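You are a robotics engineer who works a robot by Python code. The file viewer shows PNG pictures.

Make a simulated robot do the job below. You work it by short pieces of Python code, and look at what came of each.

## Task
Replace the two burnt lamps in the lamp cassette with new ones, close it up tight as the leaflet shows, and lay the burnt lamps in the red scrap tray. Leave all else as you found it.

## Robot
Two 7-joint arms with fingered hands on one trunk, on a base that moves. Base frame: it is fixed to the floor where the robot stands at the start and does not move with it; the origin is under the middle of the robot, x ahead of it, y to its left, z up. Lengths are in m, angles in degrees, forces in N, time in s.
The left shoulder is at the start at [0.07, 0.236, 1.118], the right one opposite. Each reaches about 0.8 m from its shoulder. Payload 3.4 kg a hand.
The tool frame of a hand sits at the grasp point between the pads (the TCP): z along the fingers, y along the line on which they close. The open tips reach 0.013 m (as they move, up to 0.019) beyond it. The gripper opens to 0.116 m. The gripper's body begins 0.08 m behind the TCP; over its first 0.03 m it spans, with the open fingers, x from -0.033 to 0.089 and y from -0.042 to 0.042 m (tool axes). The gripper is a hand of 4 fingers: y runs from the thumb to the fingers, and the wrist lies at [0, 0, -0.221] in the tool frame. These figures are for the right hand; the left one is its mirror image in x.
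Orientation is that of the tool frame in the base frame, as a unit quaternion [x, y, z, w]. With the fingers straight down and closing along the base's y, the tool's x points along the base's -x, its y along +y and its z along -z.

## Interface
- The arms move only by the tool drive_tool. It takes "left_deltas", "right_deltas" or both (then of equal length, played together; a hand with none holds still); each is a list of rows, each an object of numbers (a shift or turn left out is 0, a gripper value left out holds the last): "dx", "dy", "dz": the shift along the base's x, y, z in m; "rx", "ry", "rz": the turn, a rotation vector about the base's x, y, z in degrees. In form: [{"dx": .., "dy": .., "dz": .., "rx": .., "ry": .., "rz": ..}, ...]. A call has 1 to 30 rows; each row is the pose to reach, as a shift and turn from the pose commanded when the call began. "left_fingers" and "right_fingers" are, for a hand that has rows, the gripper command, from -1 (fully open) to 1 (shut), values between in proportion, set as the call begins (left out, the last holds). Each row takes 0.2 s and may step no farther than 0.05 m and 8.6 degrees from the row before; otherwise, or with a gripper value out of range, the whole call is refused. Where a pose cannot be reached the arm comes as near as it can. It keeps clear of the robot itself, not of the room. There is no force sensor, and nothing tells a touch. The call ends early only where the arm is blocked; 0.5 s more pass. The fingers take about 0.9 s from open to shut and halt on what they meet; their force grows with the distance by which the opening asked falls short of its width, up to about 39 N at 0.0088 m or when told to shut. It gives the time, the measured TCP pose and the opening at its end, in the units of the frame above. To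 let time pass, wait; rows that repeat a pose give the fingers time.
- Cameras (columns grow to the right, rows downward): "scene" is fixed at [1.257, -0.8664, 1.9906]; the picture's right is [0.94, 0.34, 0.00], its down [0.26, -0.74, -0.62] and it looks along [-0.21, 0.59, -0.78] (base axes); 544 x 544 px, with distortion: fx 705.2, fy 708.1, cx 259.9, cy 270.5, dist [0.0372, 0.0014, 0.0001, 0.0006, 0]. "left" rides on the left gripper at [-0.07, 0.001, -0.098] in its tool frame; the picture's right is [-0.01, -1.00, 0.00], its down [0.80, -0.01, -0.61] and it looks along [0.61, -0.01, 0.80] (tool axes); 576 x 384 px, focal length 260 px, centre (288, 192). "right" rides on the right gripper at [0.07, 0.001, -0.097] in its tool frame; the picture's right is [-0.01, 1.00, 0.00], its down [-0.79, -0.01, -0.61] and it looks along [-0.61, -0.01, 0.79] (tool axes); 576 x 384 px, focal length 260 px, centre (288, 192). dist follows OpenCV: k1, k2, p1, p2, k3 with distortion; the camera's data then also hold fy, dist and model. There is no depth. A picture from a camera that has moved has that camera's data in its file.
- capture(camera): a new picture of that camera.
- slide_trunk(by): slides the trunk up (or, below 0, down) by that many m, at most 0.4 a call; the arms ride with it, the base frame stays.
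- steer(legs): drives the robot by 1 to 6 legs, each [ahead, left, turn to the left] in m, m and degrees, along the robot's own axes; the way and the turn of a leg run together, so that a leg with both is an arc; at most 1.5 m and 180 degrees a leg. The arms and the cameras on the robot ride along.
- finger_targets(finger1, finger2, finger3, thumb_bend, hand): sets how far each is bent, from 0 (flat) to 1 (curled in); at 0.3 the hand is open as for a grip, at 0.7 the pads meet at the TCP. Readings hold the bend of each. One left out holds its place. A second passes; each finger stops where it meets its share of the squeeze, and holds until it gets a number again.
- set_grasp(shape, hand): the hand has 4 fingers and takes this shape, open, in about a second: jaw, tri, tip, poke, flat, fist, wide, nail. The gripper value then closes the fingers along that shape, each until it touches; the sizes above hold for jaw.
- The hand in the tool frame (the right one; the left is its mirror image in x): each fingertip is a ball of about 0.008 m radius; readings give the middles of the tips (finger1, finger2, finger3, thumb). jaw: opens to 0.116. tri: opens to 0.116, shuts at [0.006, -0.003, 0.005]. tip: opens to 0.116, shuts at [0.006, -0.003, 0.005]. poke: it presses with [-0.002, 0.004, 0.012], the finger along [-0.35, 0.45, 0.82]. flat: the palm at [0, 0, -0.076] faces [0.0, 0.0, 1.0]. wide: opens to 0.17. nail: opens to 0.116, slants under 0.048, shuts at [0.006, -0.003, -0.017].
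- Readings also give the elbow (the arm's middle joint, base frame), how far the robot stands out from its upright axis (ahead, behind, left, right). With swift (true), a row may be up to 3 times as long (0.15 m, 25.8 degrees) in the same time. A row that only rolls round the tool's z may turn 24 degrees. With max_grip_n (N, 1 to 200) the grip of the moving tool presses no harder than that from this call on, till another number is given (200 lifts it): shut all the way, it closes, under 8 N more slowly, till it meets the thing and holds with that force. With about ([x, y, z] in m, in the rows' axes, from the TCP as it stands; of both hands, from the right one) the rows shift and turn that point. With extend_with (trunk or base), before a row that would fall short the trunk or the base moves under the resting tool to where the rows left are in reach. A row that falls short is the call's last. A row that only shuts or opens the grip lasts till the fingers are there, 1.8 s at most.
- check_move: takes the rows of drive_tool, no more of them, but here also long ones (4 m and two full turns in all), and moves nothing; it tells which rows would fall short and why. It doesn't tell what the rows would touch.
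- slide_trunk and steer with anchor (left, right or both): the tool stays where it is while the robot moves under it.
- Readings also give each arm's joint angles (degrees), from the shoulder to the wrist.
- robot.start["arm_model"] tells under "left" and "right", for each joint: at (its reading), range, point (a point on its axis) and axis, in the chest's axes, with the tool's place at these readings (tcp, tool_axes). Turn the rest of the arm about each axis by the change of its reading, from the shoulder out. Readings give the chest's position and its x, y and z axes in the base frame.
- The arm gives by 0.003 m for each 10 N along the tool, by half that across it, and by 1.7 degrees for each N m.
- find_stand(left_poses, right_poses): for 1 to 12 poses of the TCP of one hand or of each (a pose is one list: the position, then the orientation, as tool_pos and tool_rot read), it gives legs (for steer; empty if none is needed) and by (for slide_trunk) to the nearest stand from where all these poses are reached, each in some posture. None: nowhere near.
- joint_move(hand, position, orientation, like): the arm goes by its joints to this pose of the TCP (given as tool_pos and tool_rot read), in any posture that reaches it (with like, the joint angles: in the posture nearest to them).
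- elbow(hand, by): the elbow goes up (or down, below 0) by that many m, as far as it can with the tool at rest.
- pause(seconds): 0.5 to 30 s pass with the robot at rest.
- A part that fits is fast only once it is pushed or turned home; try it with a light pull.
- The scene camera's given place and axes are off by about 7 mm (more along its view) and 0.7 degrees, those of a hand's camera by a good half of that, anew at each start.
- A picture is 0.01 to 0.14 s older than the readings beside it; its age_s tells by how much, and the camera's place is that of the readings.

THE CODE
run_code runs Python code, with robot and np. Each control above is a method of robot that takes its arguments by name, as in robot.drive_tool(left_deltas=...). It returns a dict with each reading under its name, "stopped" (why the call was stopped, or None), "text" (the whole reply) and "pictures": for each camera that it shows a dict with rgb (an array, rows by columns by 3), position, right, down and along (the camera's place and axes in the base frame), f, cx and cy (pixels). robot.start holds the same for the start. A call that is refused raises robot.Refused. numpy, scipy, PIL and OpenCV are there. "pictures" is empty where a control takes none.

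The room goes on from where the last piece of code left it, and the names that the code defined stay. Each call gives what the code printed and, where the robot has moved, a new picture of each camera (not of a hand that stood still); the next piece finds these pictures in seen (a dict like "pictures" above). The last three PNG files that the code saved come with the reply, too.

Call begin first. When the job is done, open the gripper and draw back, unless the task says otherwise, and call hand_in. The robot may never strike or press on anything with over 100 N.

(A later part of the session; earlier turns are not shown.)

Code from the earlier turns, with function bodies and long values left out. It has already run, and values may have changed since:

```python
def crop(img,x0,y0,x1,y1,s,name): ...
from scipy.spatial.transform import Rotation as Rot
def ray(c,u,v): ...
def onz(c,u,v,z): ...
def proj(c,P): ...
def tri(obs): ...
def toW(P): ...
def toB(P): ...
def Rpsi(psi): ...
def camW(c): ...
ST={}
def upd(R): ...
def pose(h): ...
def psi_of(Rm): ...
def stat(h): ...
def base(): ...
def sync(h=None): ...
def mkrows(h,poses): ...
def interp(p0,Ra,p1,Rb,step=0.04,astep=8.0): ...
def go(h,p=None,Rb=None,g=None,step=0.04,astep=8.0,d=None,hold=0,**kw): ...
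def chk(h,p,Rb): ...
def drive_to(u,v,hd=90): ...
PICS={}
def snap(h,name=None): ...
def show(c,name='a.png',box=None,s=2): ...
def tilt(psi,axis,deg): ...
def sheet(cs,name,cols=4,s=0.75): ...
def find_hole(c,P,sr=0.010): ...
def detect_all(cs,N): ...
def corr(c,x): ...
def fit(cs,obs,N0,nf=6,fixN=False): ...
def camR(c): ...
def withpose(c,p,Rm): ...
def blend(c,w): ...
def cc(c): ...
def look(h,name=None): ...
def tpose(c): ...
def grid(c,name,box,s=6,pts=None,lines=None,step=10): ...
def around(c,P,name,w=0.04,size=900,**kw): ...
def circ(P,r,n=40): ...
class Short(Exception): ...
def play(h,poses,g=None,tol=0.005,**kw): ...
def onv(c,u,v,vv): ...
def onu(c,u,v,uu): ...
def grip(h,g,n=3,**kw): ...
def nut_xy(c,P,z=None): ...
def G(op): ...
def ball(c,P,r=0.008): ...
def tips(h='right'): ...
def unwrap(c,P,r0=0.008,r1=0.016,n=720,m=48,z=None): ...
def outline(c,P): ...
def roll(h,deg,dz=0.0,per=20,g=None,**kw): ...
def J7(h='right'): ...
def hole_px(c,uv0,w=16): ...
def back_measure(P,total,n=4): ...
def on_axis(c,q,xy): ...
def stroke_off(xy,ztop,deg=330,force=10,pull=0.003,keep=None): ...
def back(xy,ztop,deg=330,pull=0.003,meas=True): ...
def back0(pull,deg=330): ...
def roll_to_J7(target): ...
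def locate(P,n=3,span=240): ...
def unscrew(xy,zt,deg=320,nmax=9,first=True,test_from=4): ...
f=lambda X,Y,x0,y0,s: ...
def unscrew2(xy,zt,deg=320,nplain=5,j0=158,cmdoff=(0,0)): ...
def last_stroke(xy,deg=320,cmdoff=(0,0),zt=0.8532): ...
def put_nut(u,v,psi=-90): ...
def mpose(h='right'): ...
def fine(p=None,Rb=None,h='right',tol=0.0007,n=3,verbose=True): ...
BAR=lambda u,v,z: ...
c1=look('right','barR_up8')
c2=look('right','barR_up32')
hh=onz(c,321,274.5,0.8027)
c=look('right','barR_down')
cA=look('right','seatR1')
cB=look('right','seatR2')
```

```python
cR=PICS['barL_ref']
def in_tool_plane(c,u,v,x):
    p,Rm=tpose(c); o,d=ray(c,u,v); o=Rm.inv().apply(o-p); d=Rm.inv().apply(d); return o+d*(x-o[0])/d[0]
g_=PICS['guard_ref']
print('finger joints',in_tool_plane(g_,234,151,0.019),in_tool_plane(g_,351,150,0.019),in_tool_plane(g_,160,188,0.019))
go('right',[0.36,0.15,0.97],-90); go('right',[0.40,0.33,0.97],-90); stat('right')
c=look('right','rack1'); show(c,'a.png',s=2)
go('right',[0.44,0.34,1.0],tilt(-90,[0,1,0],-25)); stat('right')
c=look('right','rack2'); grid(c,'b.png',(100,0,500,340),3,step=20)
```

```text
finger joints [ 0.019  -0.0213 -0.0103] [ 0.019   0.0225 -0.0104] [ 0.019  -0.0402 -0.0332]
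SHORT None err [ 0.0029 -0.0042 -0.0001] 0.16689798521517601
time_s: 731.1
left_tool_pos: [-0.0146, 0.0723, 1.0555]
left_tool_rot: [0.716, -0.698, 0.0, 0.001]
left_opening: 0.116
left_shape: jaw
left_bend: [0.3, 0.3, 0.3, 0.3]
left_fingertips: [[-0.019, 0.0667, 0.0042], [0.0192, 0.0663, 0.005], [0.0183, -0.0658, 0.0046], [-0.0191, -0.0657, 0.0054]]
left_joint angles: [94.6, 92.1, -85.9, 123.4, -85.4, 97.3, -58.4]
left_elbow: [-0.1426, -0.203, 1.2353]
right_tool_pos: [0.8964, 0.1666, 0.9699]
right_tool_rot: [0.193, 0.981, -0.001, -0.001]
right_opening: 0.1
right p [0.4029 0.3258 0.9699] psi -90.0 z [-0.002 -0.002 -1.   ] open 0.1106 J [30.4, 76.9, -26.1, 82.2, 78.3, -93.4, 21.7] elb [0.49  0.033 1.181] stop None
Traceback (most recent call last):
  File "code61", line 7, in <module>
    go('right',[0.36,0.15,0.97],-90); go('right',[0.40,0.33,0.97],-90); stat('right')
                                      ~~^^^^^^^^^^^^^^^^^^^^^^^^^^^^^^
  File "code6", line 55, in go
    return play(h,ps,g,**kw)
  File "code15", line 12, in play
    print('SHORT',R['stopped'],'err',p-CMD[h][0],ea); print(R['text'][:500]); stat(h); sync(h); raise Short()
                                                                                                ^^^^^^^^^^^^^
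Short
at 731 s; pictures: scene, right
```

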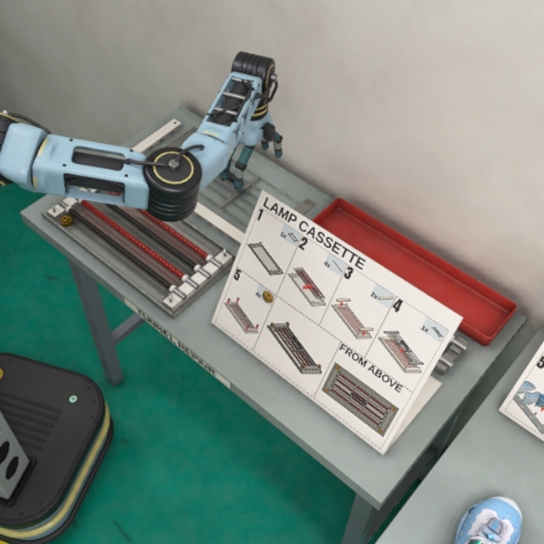

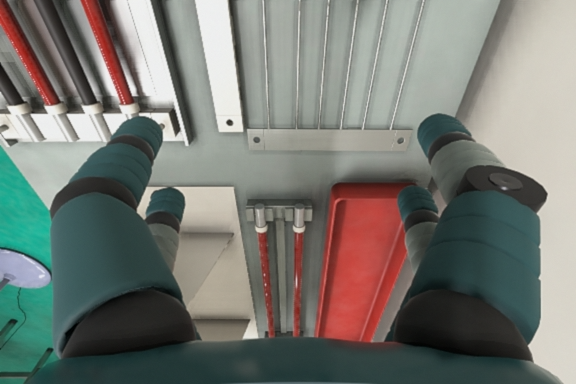

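```python
play.__defaults__=(None,0.008)
c=look('right','rack1'); grid(c,'a.png',(200,160,440,345),6)
go('right',[0.46,0.335,1.0],tilt(-90,[0,1,0],-25)); stat('right')
c=look('right','rack2'); grid(c,'b.png',(170,20,430,340),4,step=20)
```

```text
right p [0.4587 0.3394 1.0039] psi -90.0 z [ 0.426  0.    -0.905] open 0.1106 J [42.7, 71.8, -34.7, 81.7, 51.8, -107.2, 21.0] elb [0.471 0.053 1.173] stop None
at 732 s; pictures: scene, right, a.png, b.png
```

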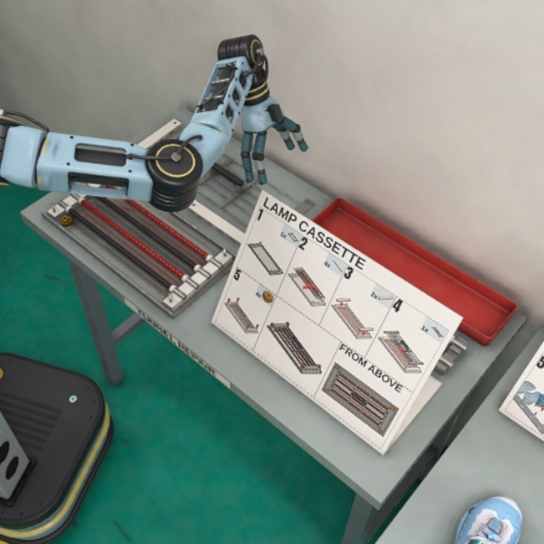

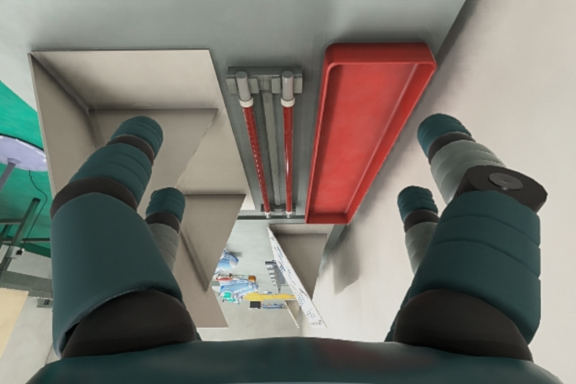

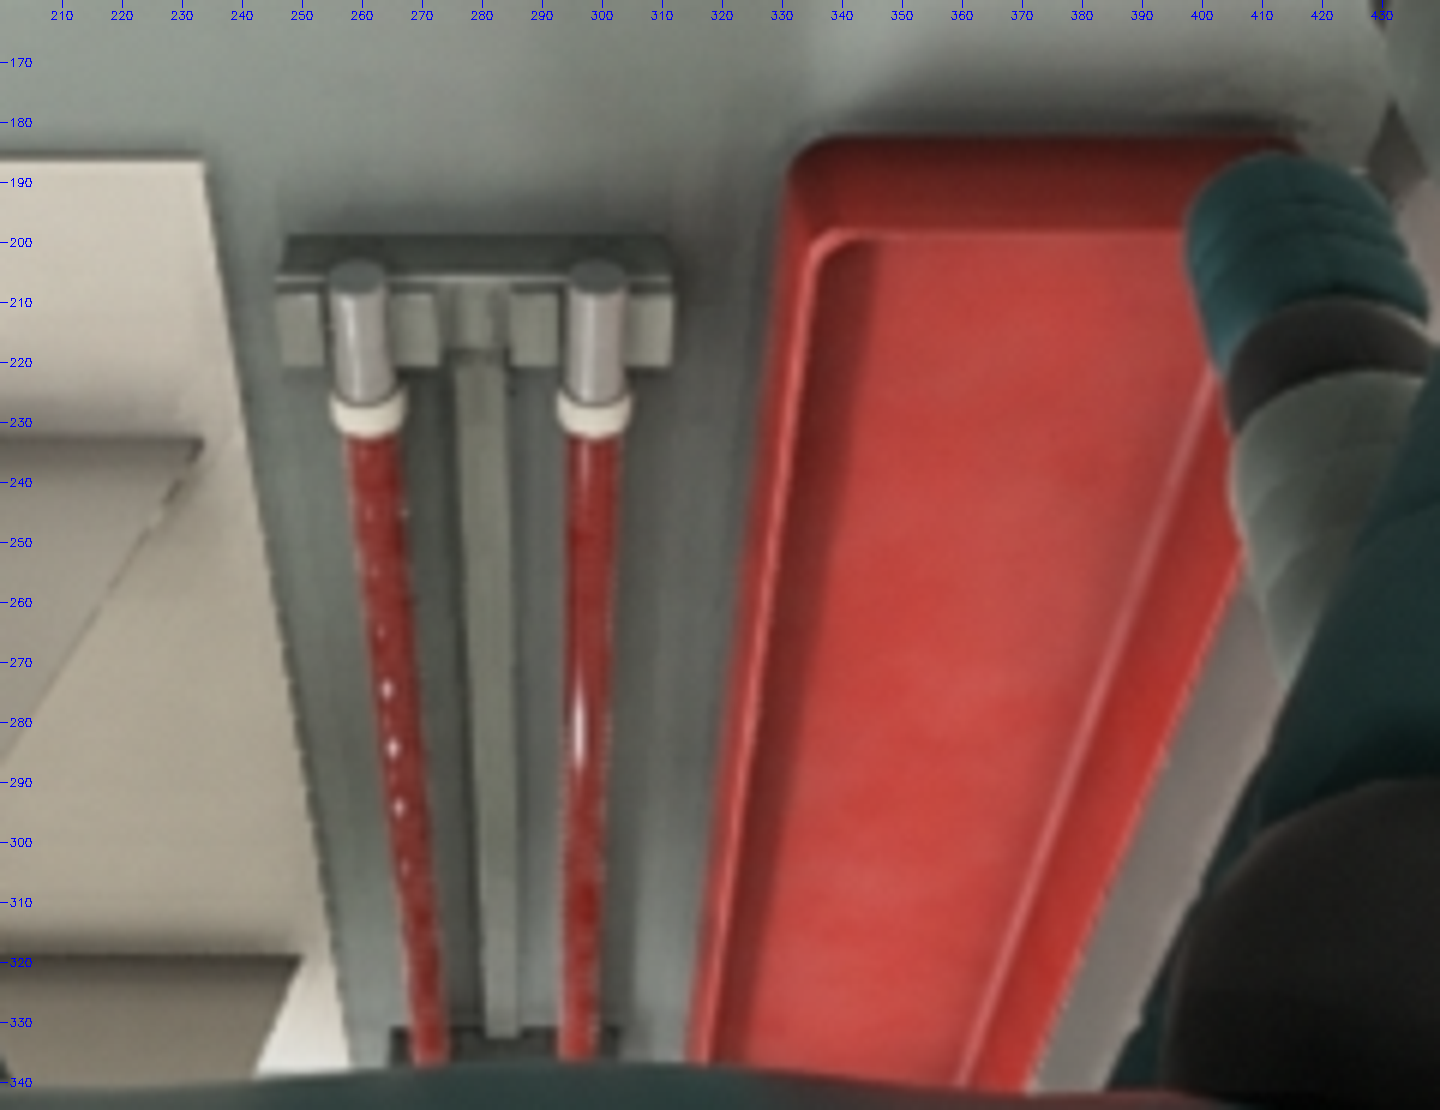

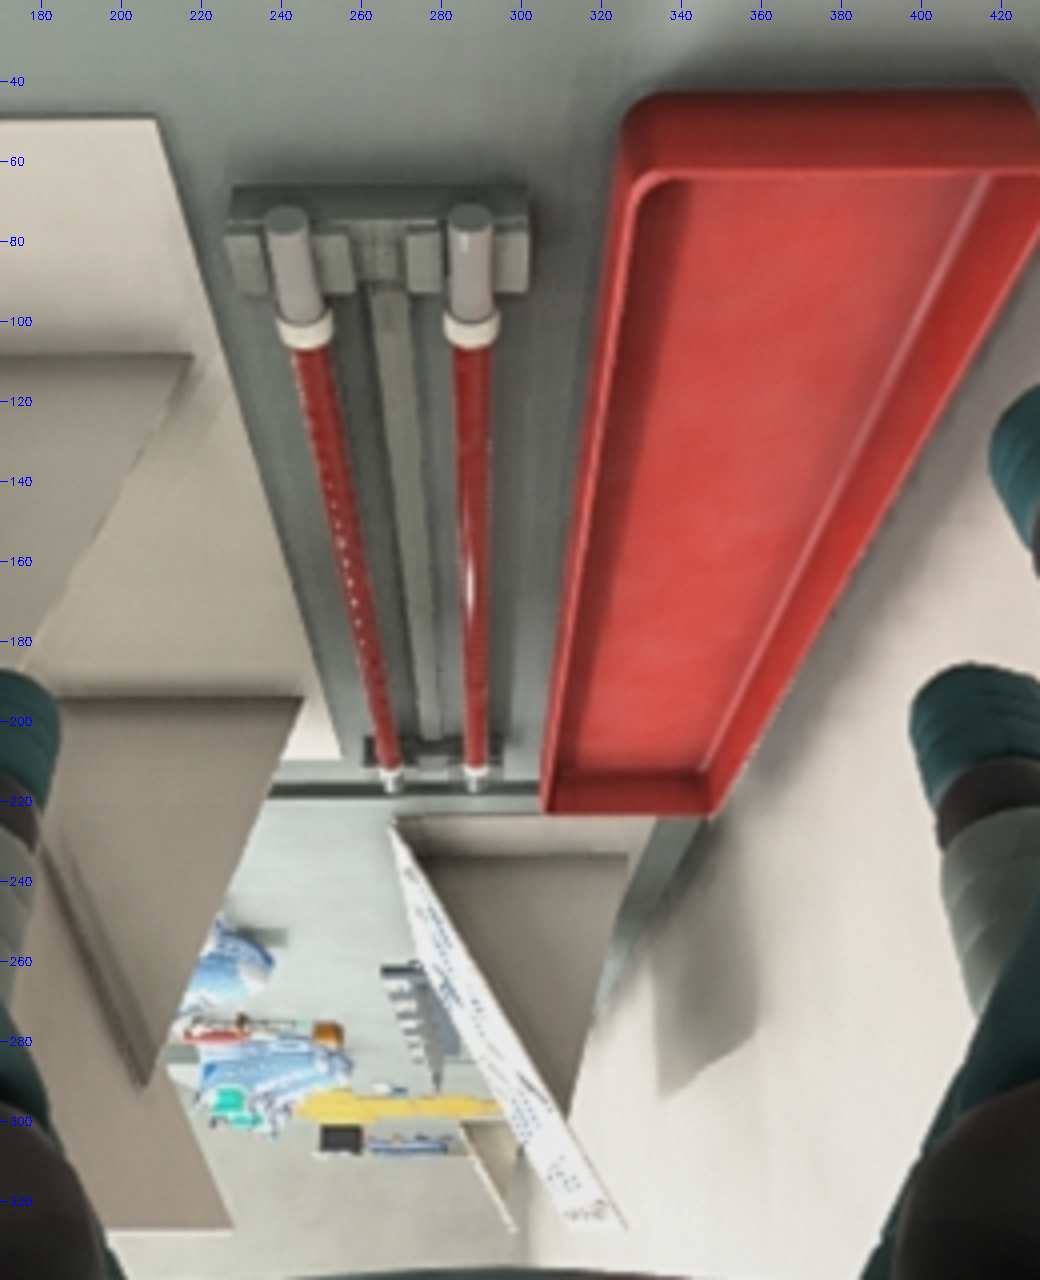

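```python
a_,b_=PICS['rack1'],PICS['rack2']
print('A end',tri([(a_,259.2,205.6),(b_,241.2,74.7)]),'B end',tri([(a_,298.7,205.6),(b_,287.5,74.3)]))
print('A collar',tri([(a_,261,227.5),(b_,246,101.5)]),'B collar',tri([(a_,298.7,227.5),(b_,287.7,101.3)]))
print('tray rim corner',tri([(a_,336.5,200.5),(b_,330.3,65.5)]))
print('leaf base',tri([(a_,233.5,186.3),(b_,208.7,49.7)]))
for z in (0.818,0.822): print(onz(b_,267.5,213.5,z),onz(b_,288.8,213,z))
print('tray',[onz(b_,*p,0.835) for p in ((305.5,223),(348.5,223.5),(428,64),(430,75))])
print('leaf top far',onu(b_,228,327,0.95))
print('wall?',onz(b_,455,15,0.8))
```

```text
A end (array([0.5619, 0.2841, 0.8054]), [0.0003, 0.0003]) B end (array([0.5701, 0.3371, 0.7959]), [0.0001, 0.0001])
A collar (array([0.5975, 0.2844, 0.8106]), [0.0001, 0.0001]) B collar (array([0.6009, 0.3371, 0.8075]), [0.0001, 0.0001])
tray rim corner (array([0.5352, 0.3809, 0.8275]), [0.0003, 0.0003])
leaf base (array([0.5429, 0.2495, 0.7877]), [0.0003, 0.0003])
[0.9497 0.2836 0.818 ] [0.9477 0.3359 0.818 ]
[0.94   0.2845 0.822 ] [0.9381 0.336  0.822 ]
tray [array([0.9728, 0.3775, 0.835 ]), array([0.9791, 0.4862, 0.835 ]), array([0.529 , 0.4757, 0.835 ]), array([0.5418, 0.4837, 0.835 ])]
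leaf top far [0.95   0.2111 1.0651]
wall? [0.503 0.498 0.8  ]
at 732 s; pictures: none, as the robot has not moved
```

```python
go('right',[0.36,0.25,0.98],-90); sync('right'); go('right',[0.13,0.06,0.92],-90,g=G(0.03)); 
go('right',[0.1097,0.038,0.875],step=0.02); c=fine(n=2); q=hole_px(c,proj(c,[0.1053,0.038,0.821])[0]); print(q,onz(c,*q,0.821))
grip('right',G(0.001),n=3); print(tips()); stat('right')
go('right',[0.1097,0.038,0.842],step=0.008); c=fine(n=2)
grid(c,'a.png',(170,40,420,260),5,lines=[circ([0.1053,0.038,0.821],0.007)])
```

```text
fine 2 [ 1.4 -0.8  0.4] 0.45
[293.4372 121.4827] [0.1046 0.0406 0.821 ]
[[18.8, 5.9, 5.2], [-18.4, 5.6, 3.7], [-19.8, -4.8, 4.0], [18.1, -3.7, 3.1]]
right p [0.1094 0.0388 0.8747] psi -89.6 z [ 0.003 -0.005 -1.   ] open 0.0001 J [24.1, 49.4, -56.7, 136.4, 47.5, -100.9, 93.5] elb [0.41  0.037 1.06 ] stop None
fine 2 [0.9 0.2 0.1] 0.25
at 743 s; pictures: scene, right, a.png
```

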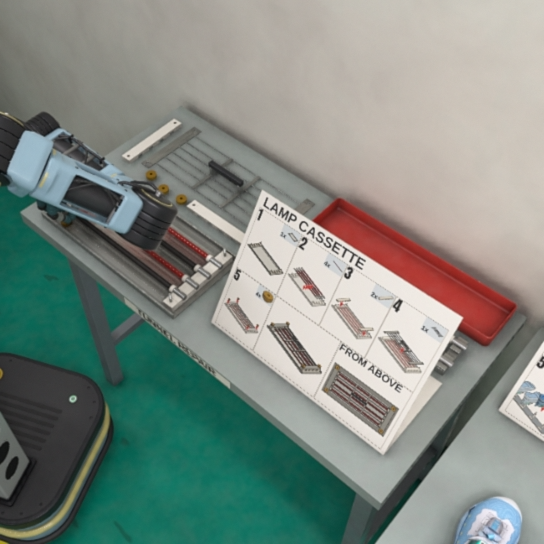

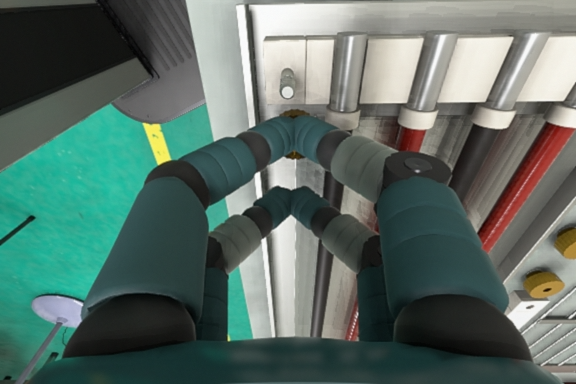

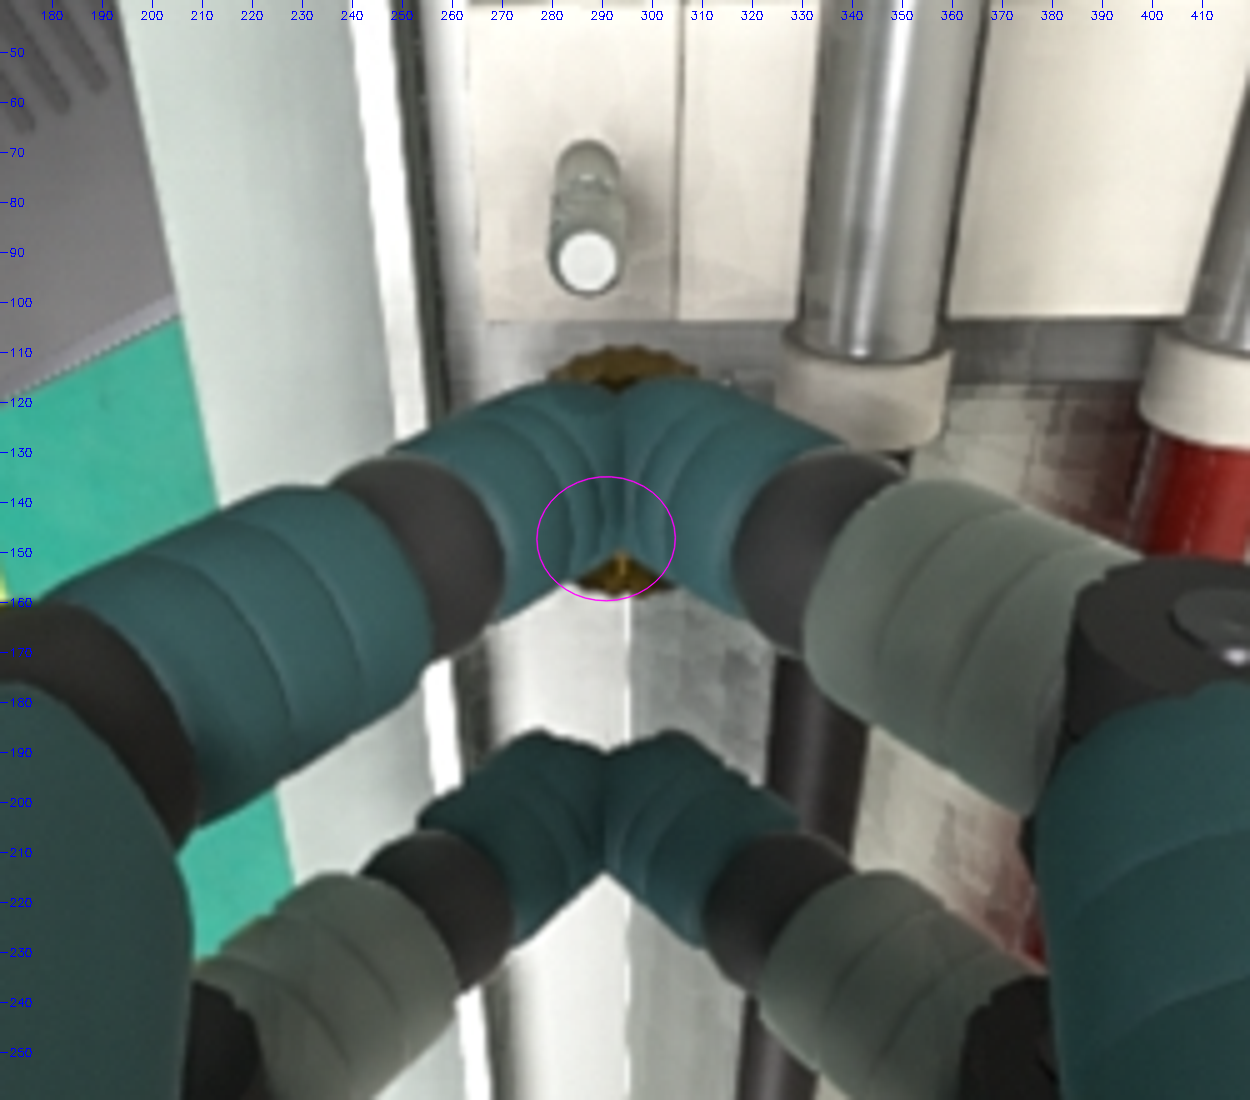

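```python
go('right',[0.1102,0.039,0.8305],step=0.003); c=look('right'); print(tpose(c)[0]); i1=grid(c,None,(220,80,370,230),4)
go('right',d=[0.012,0,0],step=0.003); go('right',d=[0.01,0,-0.001],step=0.003); c=look('right'); print(tpose(c)[0]); i2=grid(c,None,(220,80,370,230),4)
sheet([i1,i2],'a.png',2,1)
```

```text
[0.109  0.0378 0.8309]
[0.131  0.0381 0.8305]
at 747 s; pictures: scene, right, a.png
```

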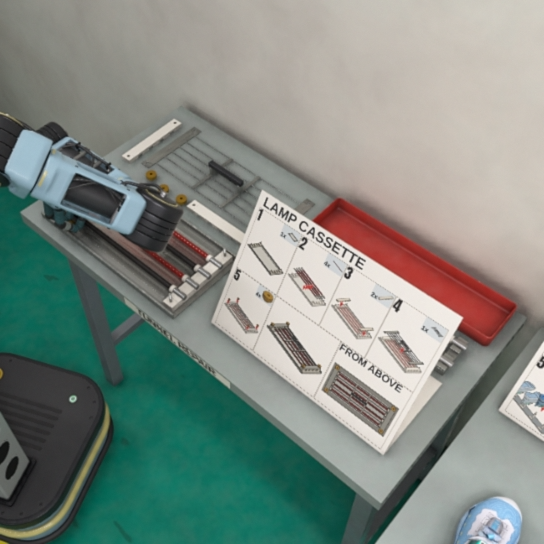

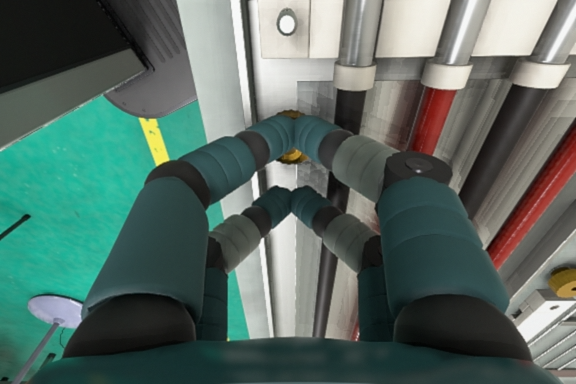

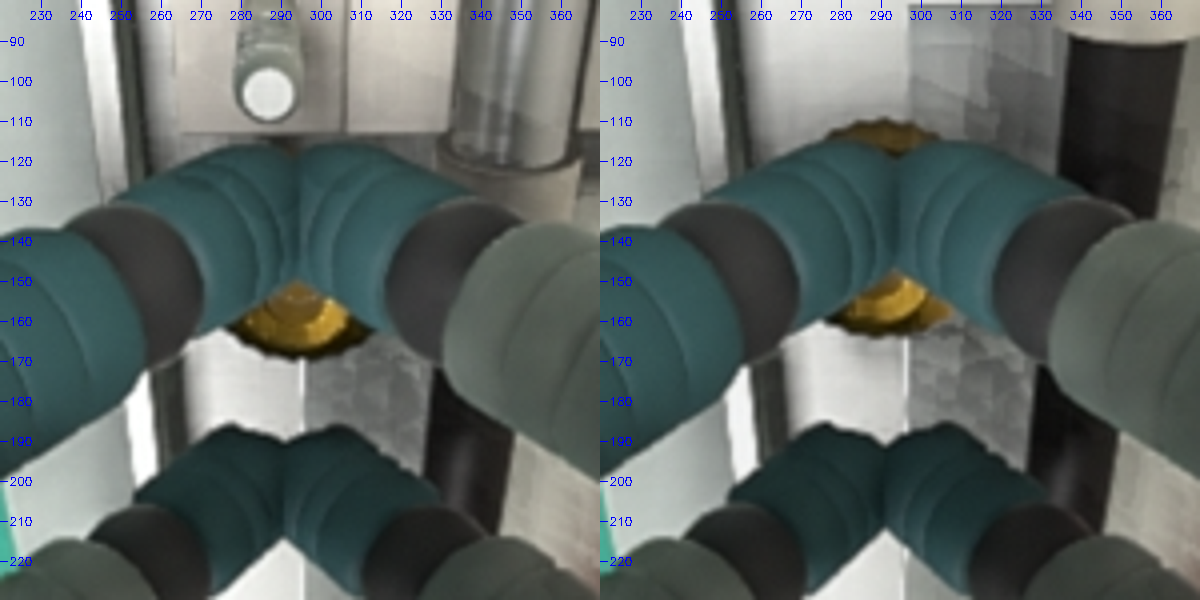

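```python
go('right',d=[0.036,0,0],step=0.004); go('right',d=[-0.005,0,0.002]); go('right',d=[0,0,0.045],step=0.01,g=None)
grip('right',G(0.04)); c=look('right'); i1=around(c,[0.158,0.039,0.815],'b.png',w=0.035,size=700); q=hole_px(c,proj(c,[0.158,0.039,0.821])[0]); print(q,None if q is None else onz(c,*q,0.821))
go('right',[0.257,0.135,0.88],-90,g=G(0.018)); go('right',[0.257,0.135,0.85],step=0.01); c=fine(n=2); stat('right'); print(tips())
LV=[0.063,0.099,0.135,0.171]
grid(c,'a.png',(0,0,576,384),2,step=40,lines=[[[0.19,v,0.819],[0.425,v,0.819]] for v in LV])
```

```text
[288.5382 121.7971] [0.1596 0.0378 0.821 ]
fine 2 [0.2 0.8 0.1] 0.54
right p [0.2565 0.1333 0.8489] psi -89.7 z [-0.007 -0.005 -1.   ] open 0.018 J [15.7, 85.3, -47.5, 128.0, 65.9, -68.3, 68.5] elb [0.511 0.01  1.193] stop None
[[19.2, 17.2, 4.8], [-19.2, 16.6, 4.7], [-19.8, -17.1, 5.1], [19.7, -17.2, 4.3]]
at 758 s; pictures: scene, right, b.png, a.png
```

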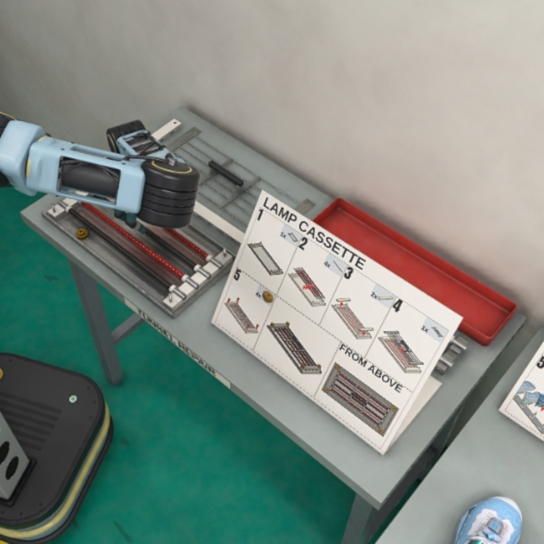

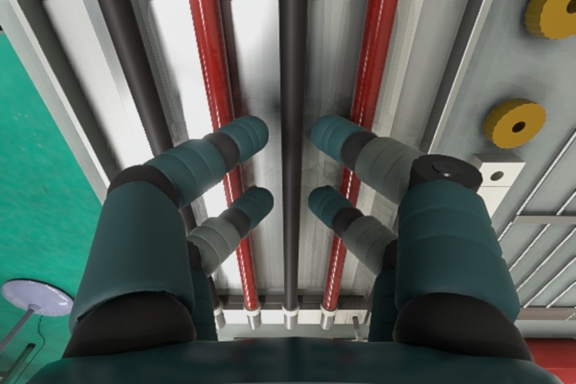

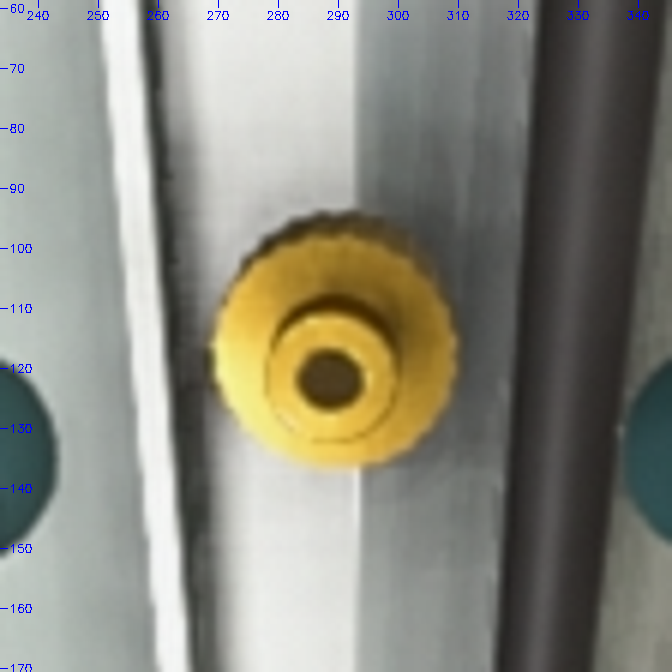

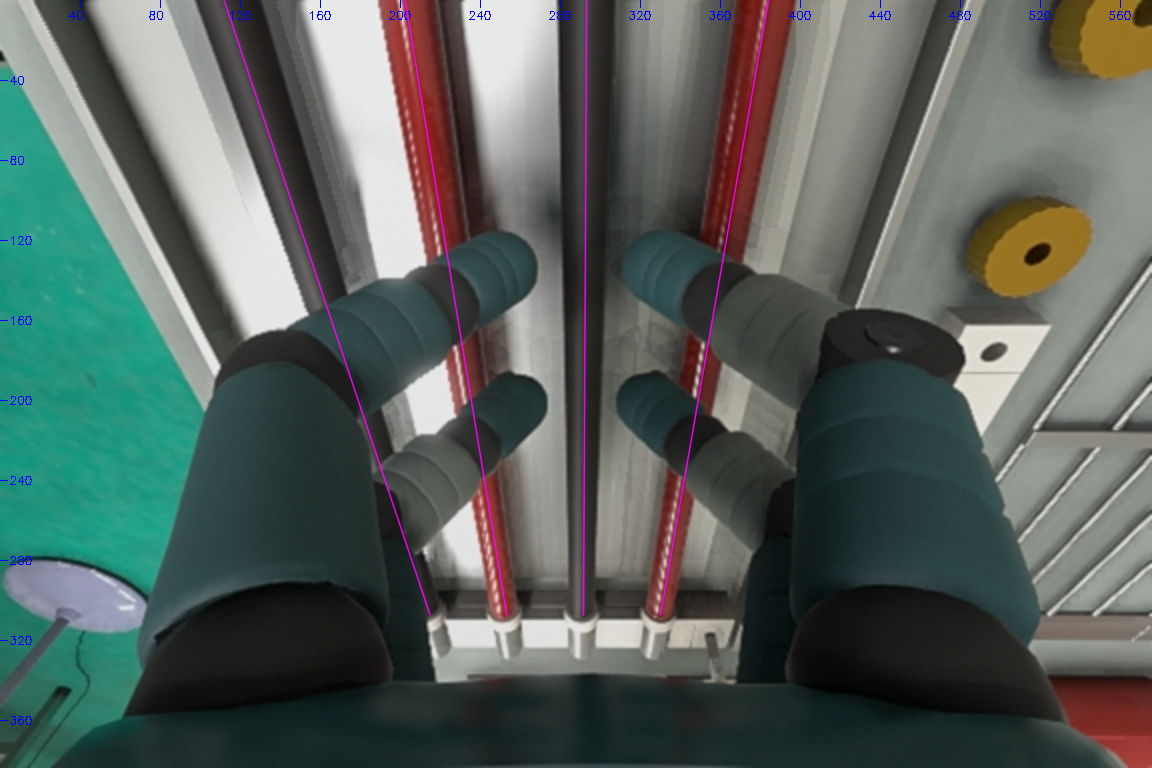

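```python
go('right',[0.277,0.135,0.845],step=0.01); c=fine(n=2)
go('right',[0.277,0.135,0.8232],step=0.004); c=fine(n=1); i1=c['rgb']
grip('right',1.0,n=5,max_grip_n=9); print(tips(),ST['right_opening'])
c=look('right','lamp_ref'); print(tpose(c)[0],psi_of(tpose(c)[1]))
go('right',d=[0,0,0.015],step=0.003); c1=look('right'); print(tpose(c1)[0],tips())
sheet([i1,c['rgb'],c1['rgb']],'a.png',2,1.5)
```

```text
fine 2 [-0.1 -0.4  1.3] 0.27
fine 1 [-0.7  0.7  0.4] 0.3
[[19.4, 11.0, 5.3], [-18.0, 11.4, 4.8], [-18.8, -11.7, 4.2], [18.7, -11.5, 3.6]] 0.0095
[0.2778 0.1342 0.8226] -90.29496244515579
[0.2795 0.1352 0.8382] [[19.4, 11.0, 5.3], [-18.0, 11.4, 4.8], [-18.8, -11.7, 4.2], [18.7, -11.5, 3.6]]
at 765 s; pictures: scene, right, a.png
```

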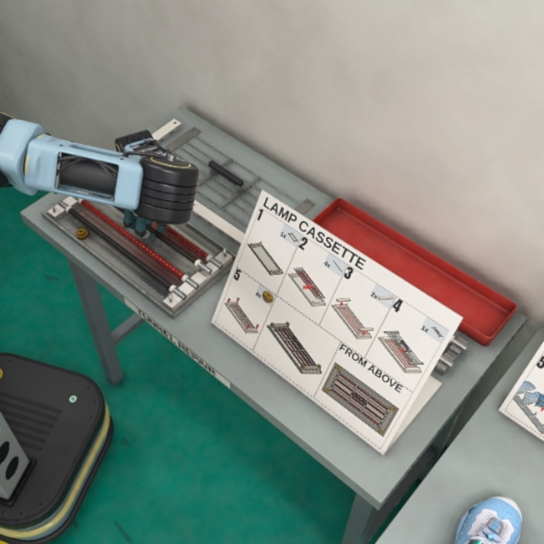

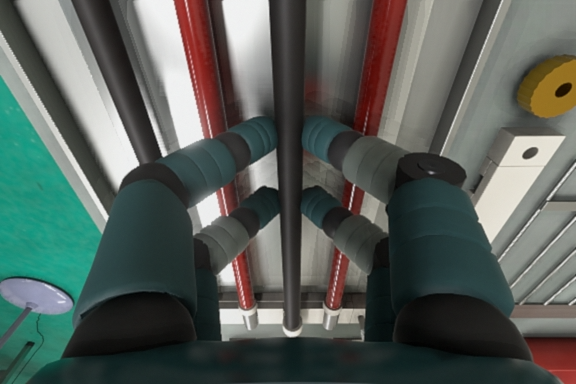

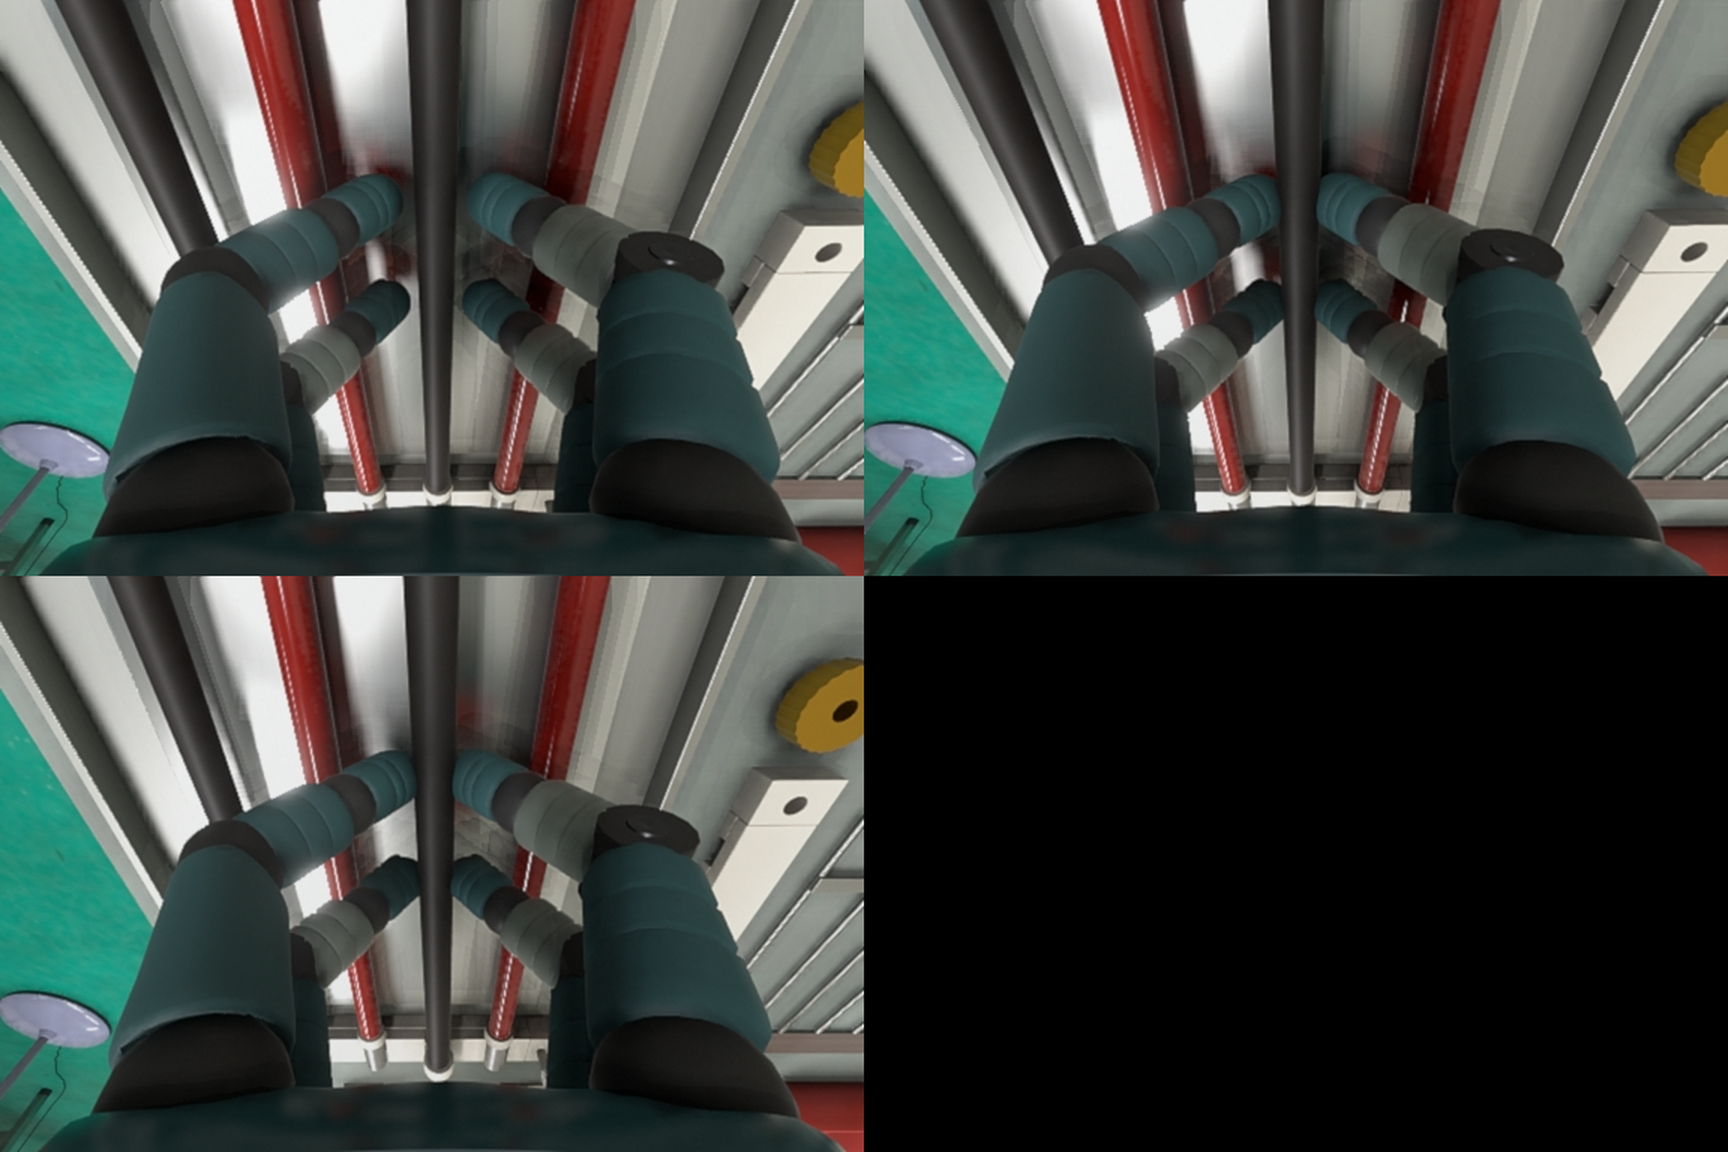

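```python
def collar(c):
    im=c['rgb'][315:342,280:304].astype(float).min(2); 
    prof=im[:,9:15].mean(1); return prof.round().astype(int).tolist()
go('right',d=[0,0,0.03],step=0.01); c2=look('right'); upd(robot.pause(seconds=8)); c3=look('right'); print(tips())
sheet([grid(k,None,(270,305,315,345),10) for k in (PICS['lamp_ref'],c1,c2,c3)],'a.png',4,1)
def tube_w(c,row):
    r_=c['rgb'][row,260:325].astype(float).mean(1); return r_.round().astype(int).tolist()
print(tube_w(c2,10)); print(tube_w(c3,10))
```

```text
[[18.6, 11.1, 4.9], [-18.0, 11.4, 4.8], [-18.8, -11.7, 4.2], [18.7, -11.5, 3.6]]
[245, 244, 243, 242, 241, 240, 239, 243, 230, 117, 36, 39, 42, 42, 43, 47, 50, 54, 58, 62, 68, 73, 78, 82, 84, 82, 79, 74, 69, 66, 62, 56, 55, 52, 51, 49, 48, 46, 45, 43, 43, 41, 39, 39, 37, 67, 127, 141, 134, 131, 130, 123, 120, 117, 117, 117, 116, 116, 117, 117, 119, 119, 120, 123, 128]
[250, 249, 249, 247, 246, 249, 237, 122, 38, 42, 43, 44, 45, 46, 50, 54, 57, 61, 68, 73, 79, 83, 85, 84, 83, 77, 72, 68, 63, 59, 55, 53, 51, 50, 50, 48, 47, 46, 45, 44, 42, 42, 39, 77, 144, 151, 143, 138, 135, 130, 124, 122, 119, 116, 118, 119, 118, 119, 120, 120, 122, 130, 131, 130, 132]
at 774 s; pictures: scene, right, a.png
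```

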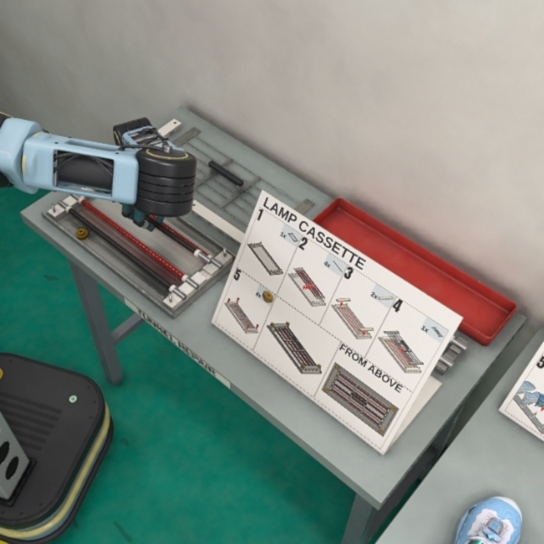

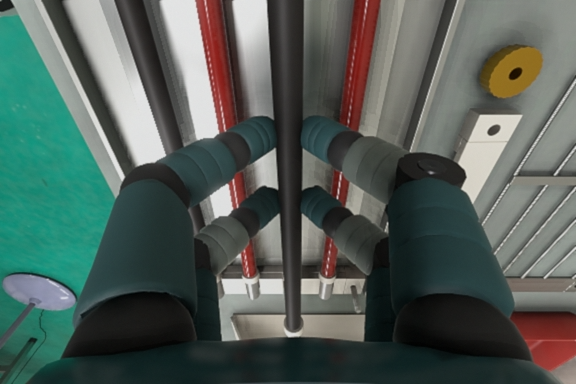

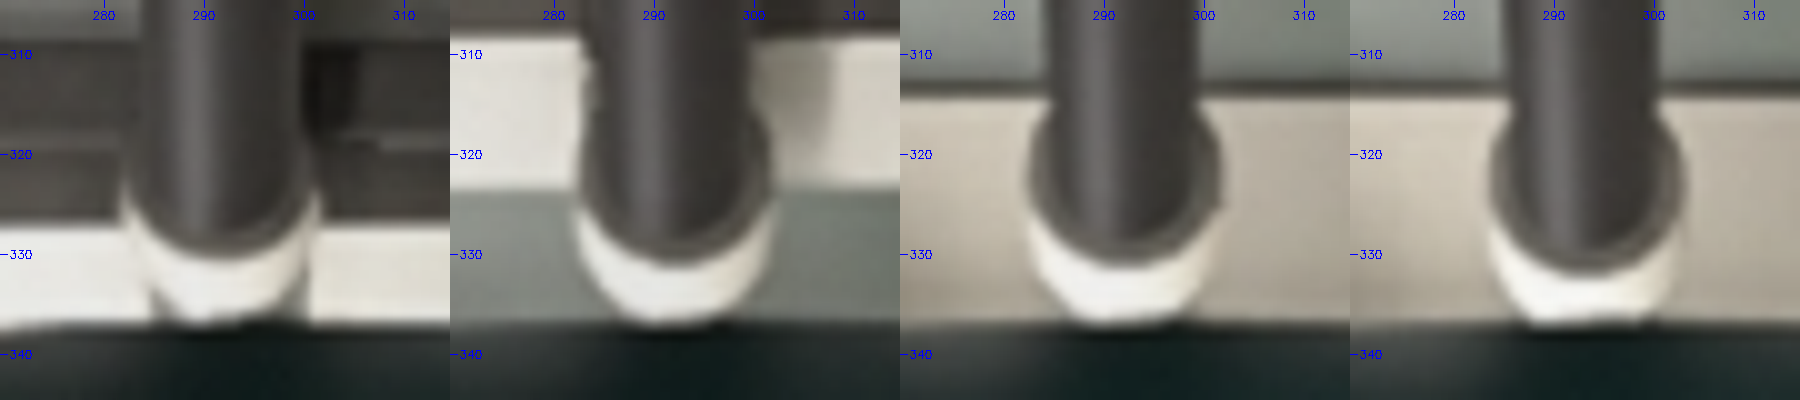

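```python
def drive2(u,v,hd):
    p,h0=base(); d=Rot.from_euler('z',-h0,degrees=True).apply([u-p[0],v-p[1],0])
    legs=[[float(d[0]),float(d[1]),0]]
    if abs(hd-h0)>2.5: legs.append([0,0,float(hd-h0)])
    R=upd(robot.steer(legs=legs)); print(R['stopped']); sync(); base()
go('right',[0.277,0.15,0.97])
upd(robot.slide_trunk(by=0.18)); sync(); stat('right')
drive2(0.51,-0.22,114); stat('right'); stat('left')
c=look('right'); show(c,'a.png')
```

```text
right p [0.2784 0.149  1.1491] psi -89.8 z [-0.004 -0.001 -1.   ] open 0.0099 J [27.2, 103.0, -40.0, 134.7, 90.0, -73.1, 60.9] elb [ 0.519 -0.021  1.46 ] stop None
base [ 0.0832 -0.2846  0.    ] 113.6 chest [ 0.0847 -0.2853  1.4082] [-0.916, 0.024]
None
base [ 0.5146 -0.2209  0.    ] 113.39999999999999 chest [ 0.5155 -0.2185  1.4083] [-0.915, 0.025]
right p [0.7106 0.2126 1.1483] psi -89.8 z [-0.004 -0.001 -1.   ] open 0.0095 J [27.3, 103.2, -40.0, 134.7, 90.1, -73.2, 60.8] elb [0.949 0.045 1.459] stop None
left p [ 0.0249 -0.0408  1.2359] psi 23.8 z [-0.001 -0.002 -1.   ] open 0.116 J [92.0, 91.9, -82.7, 123.2, -84.9, 97.8, -58.4] elb [ 0.01  -0.344  1.411] stop None
at 781 s; pictures: scene, right, left, a.png
```

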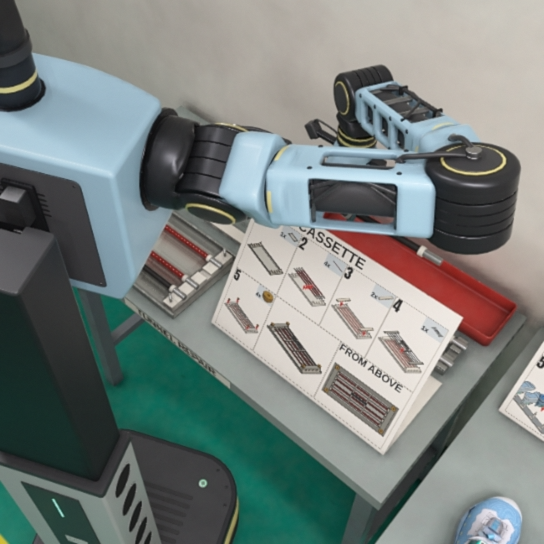

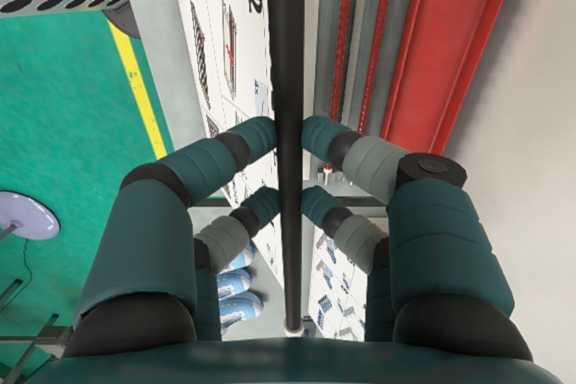

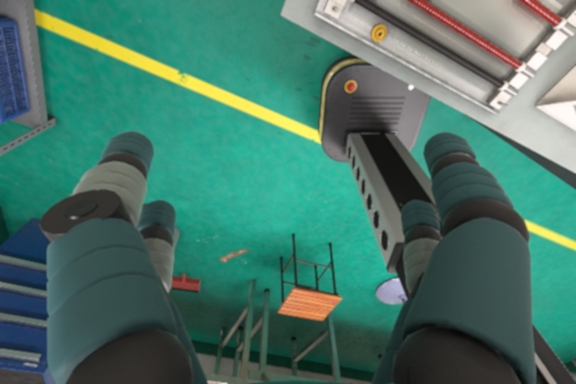

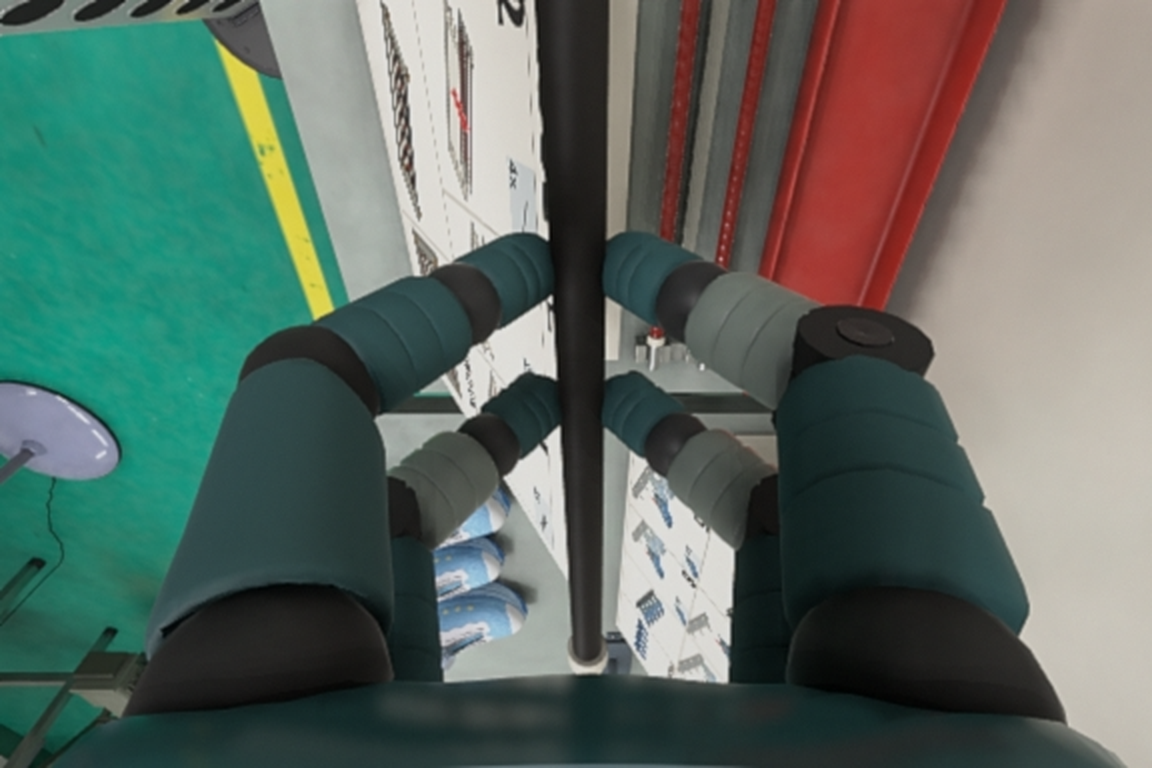

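```python
drive2(0.515,-0.14,113.4)
chk('right',[0.768,0.435,0.816],-90)
go('right',[0.765,0.425,1.10],-90); go('right',[0.765,0.43,0.95]); stat('right'); base()
def forearm_gap():
    p,Rm=pose('right'); w=p+Rm.apply([0,0,-0.221]); e=toW(ST['right_elbow'])
    t=np.linspace(0,1,60)[:,None]; P=w+(e-w)*t
    d=np.hypot(P[:,1]-0.211,np.maximum(P[:,2]-1.065,0)); d=np.hypot(d,np.maximum(0,np.maximum(0.527-P[:,0],P[:,0]-0.955)))
    print('forearm axis to leaflet top %.3f'%d.min(),'elbow',e.round(3)); return d.min()
forearm_gap()
c=look('right','tray1'); grid(c,'a.png',(0,0,576,384),2,step=20)
```

```text
base [ 0.5146 -0.2209  0.    ] 113.39999999999999 chest [ 0.5155 -0.2185  1.4083] [-0.915, 0.025]
None
base [ 0.5137 -0.1399  0.    ] 113.7 chest [ 0.5135 -0.1408  1.4093] [-0.915, 0.025]
every row is in reach
right fingertips at the last pose, as now bent (base frame): [[1.264, 0.149, 0.812], [1.299, 0.134, 0.812], [1.291, 0.114, 0.812], [1.256, 0.127, 0.812]]
right p [0.7659 0.4321 0.9504] psi -89.7 z [-0.001 -0.004 -1.   ] open 0.0094 J [22.0, 64.8, -43.3, 80.7, 68.8, -68.8, 32.2] elb [0.895 0.178 1.293] stop None
base [ 0.5136 -0.1397  0.    ] 113.7 chest [ 0.514  -0.1364  1.4086] [-0.915, 0.025]
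forearm axis to leaflet top 0.192 elbow [0.895 0.178 1.293]
at 786 s; pictures: scene, right, left, a.png
```

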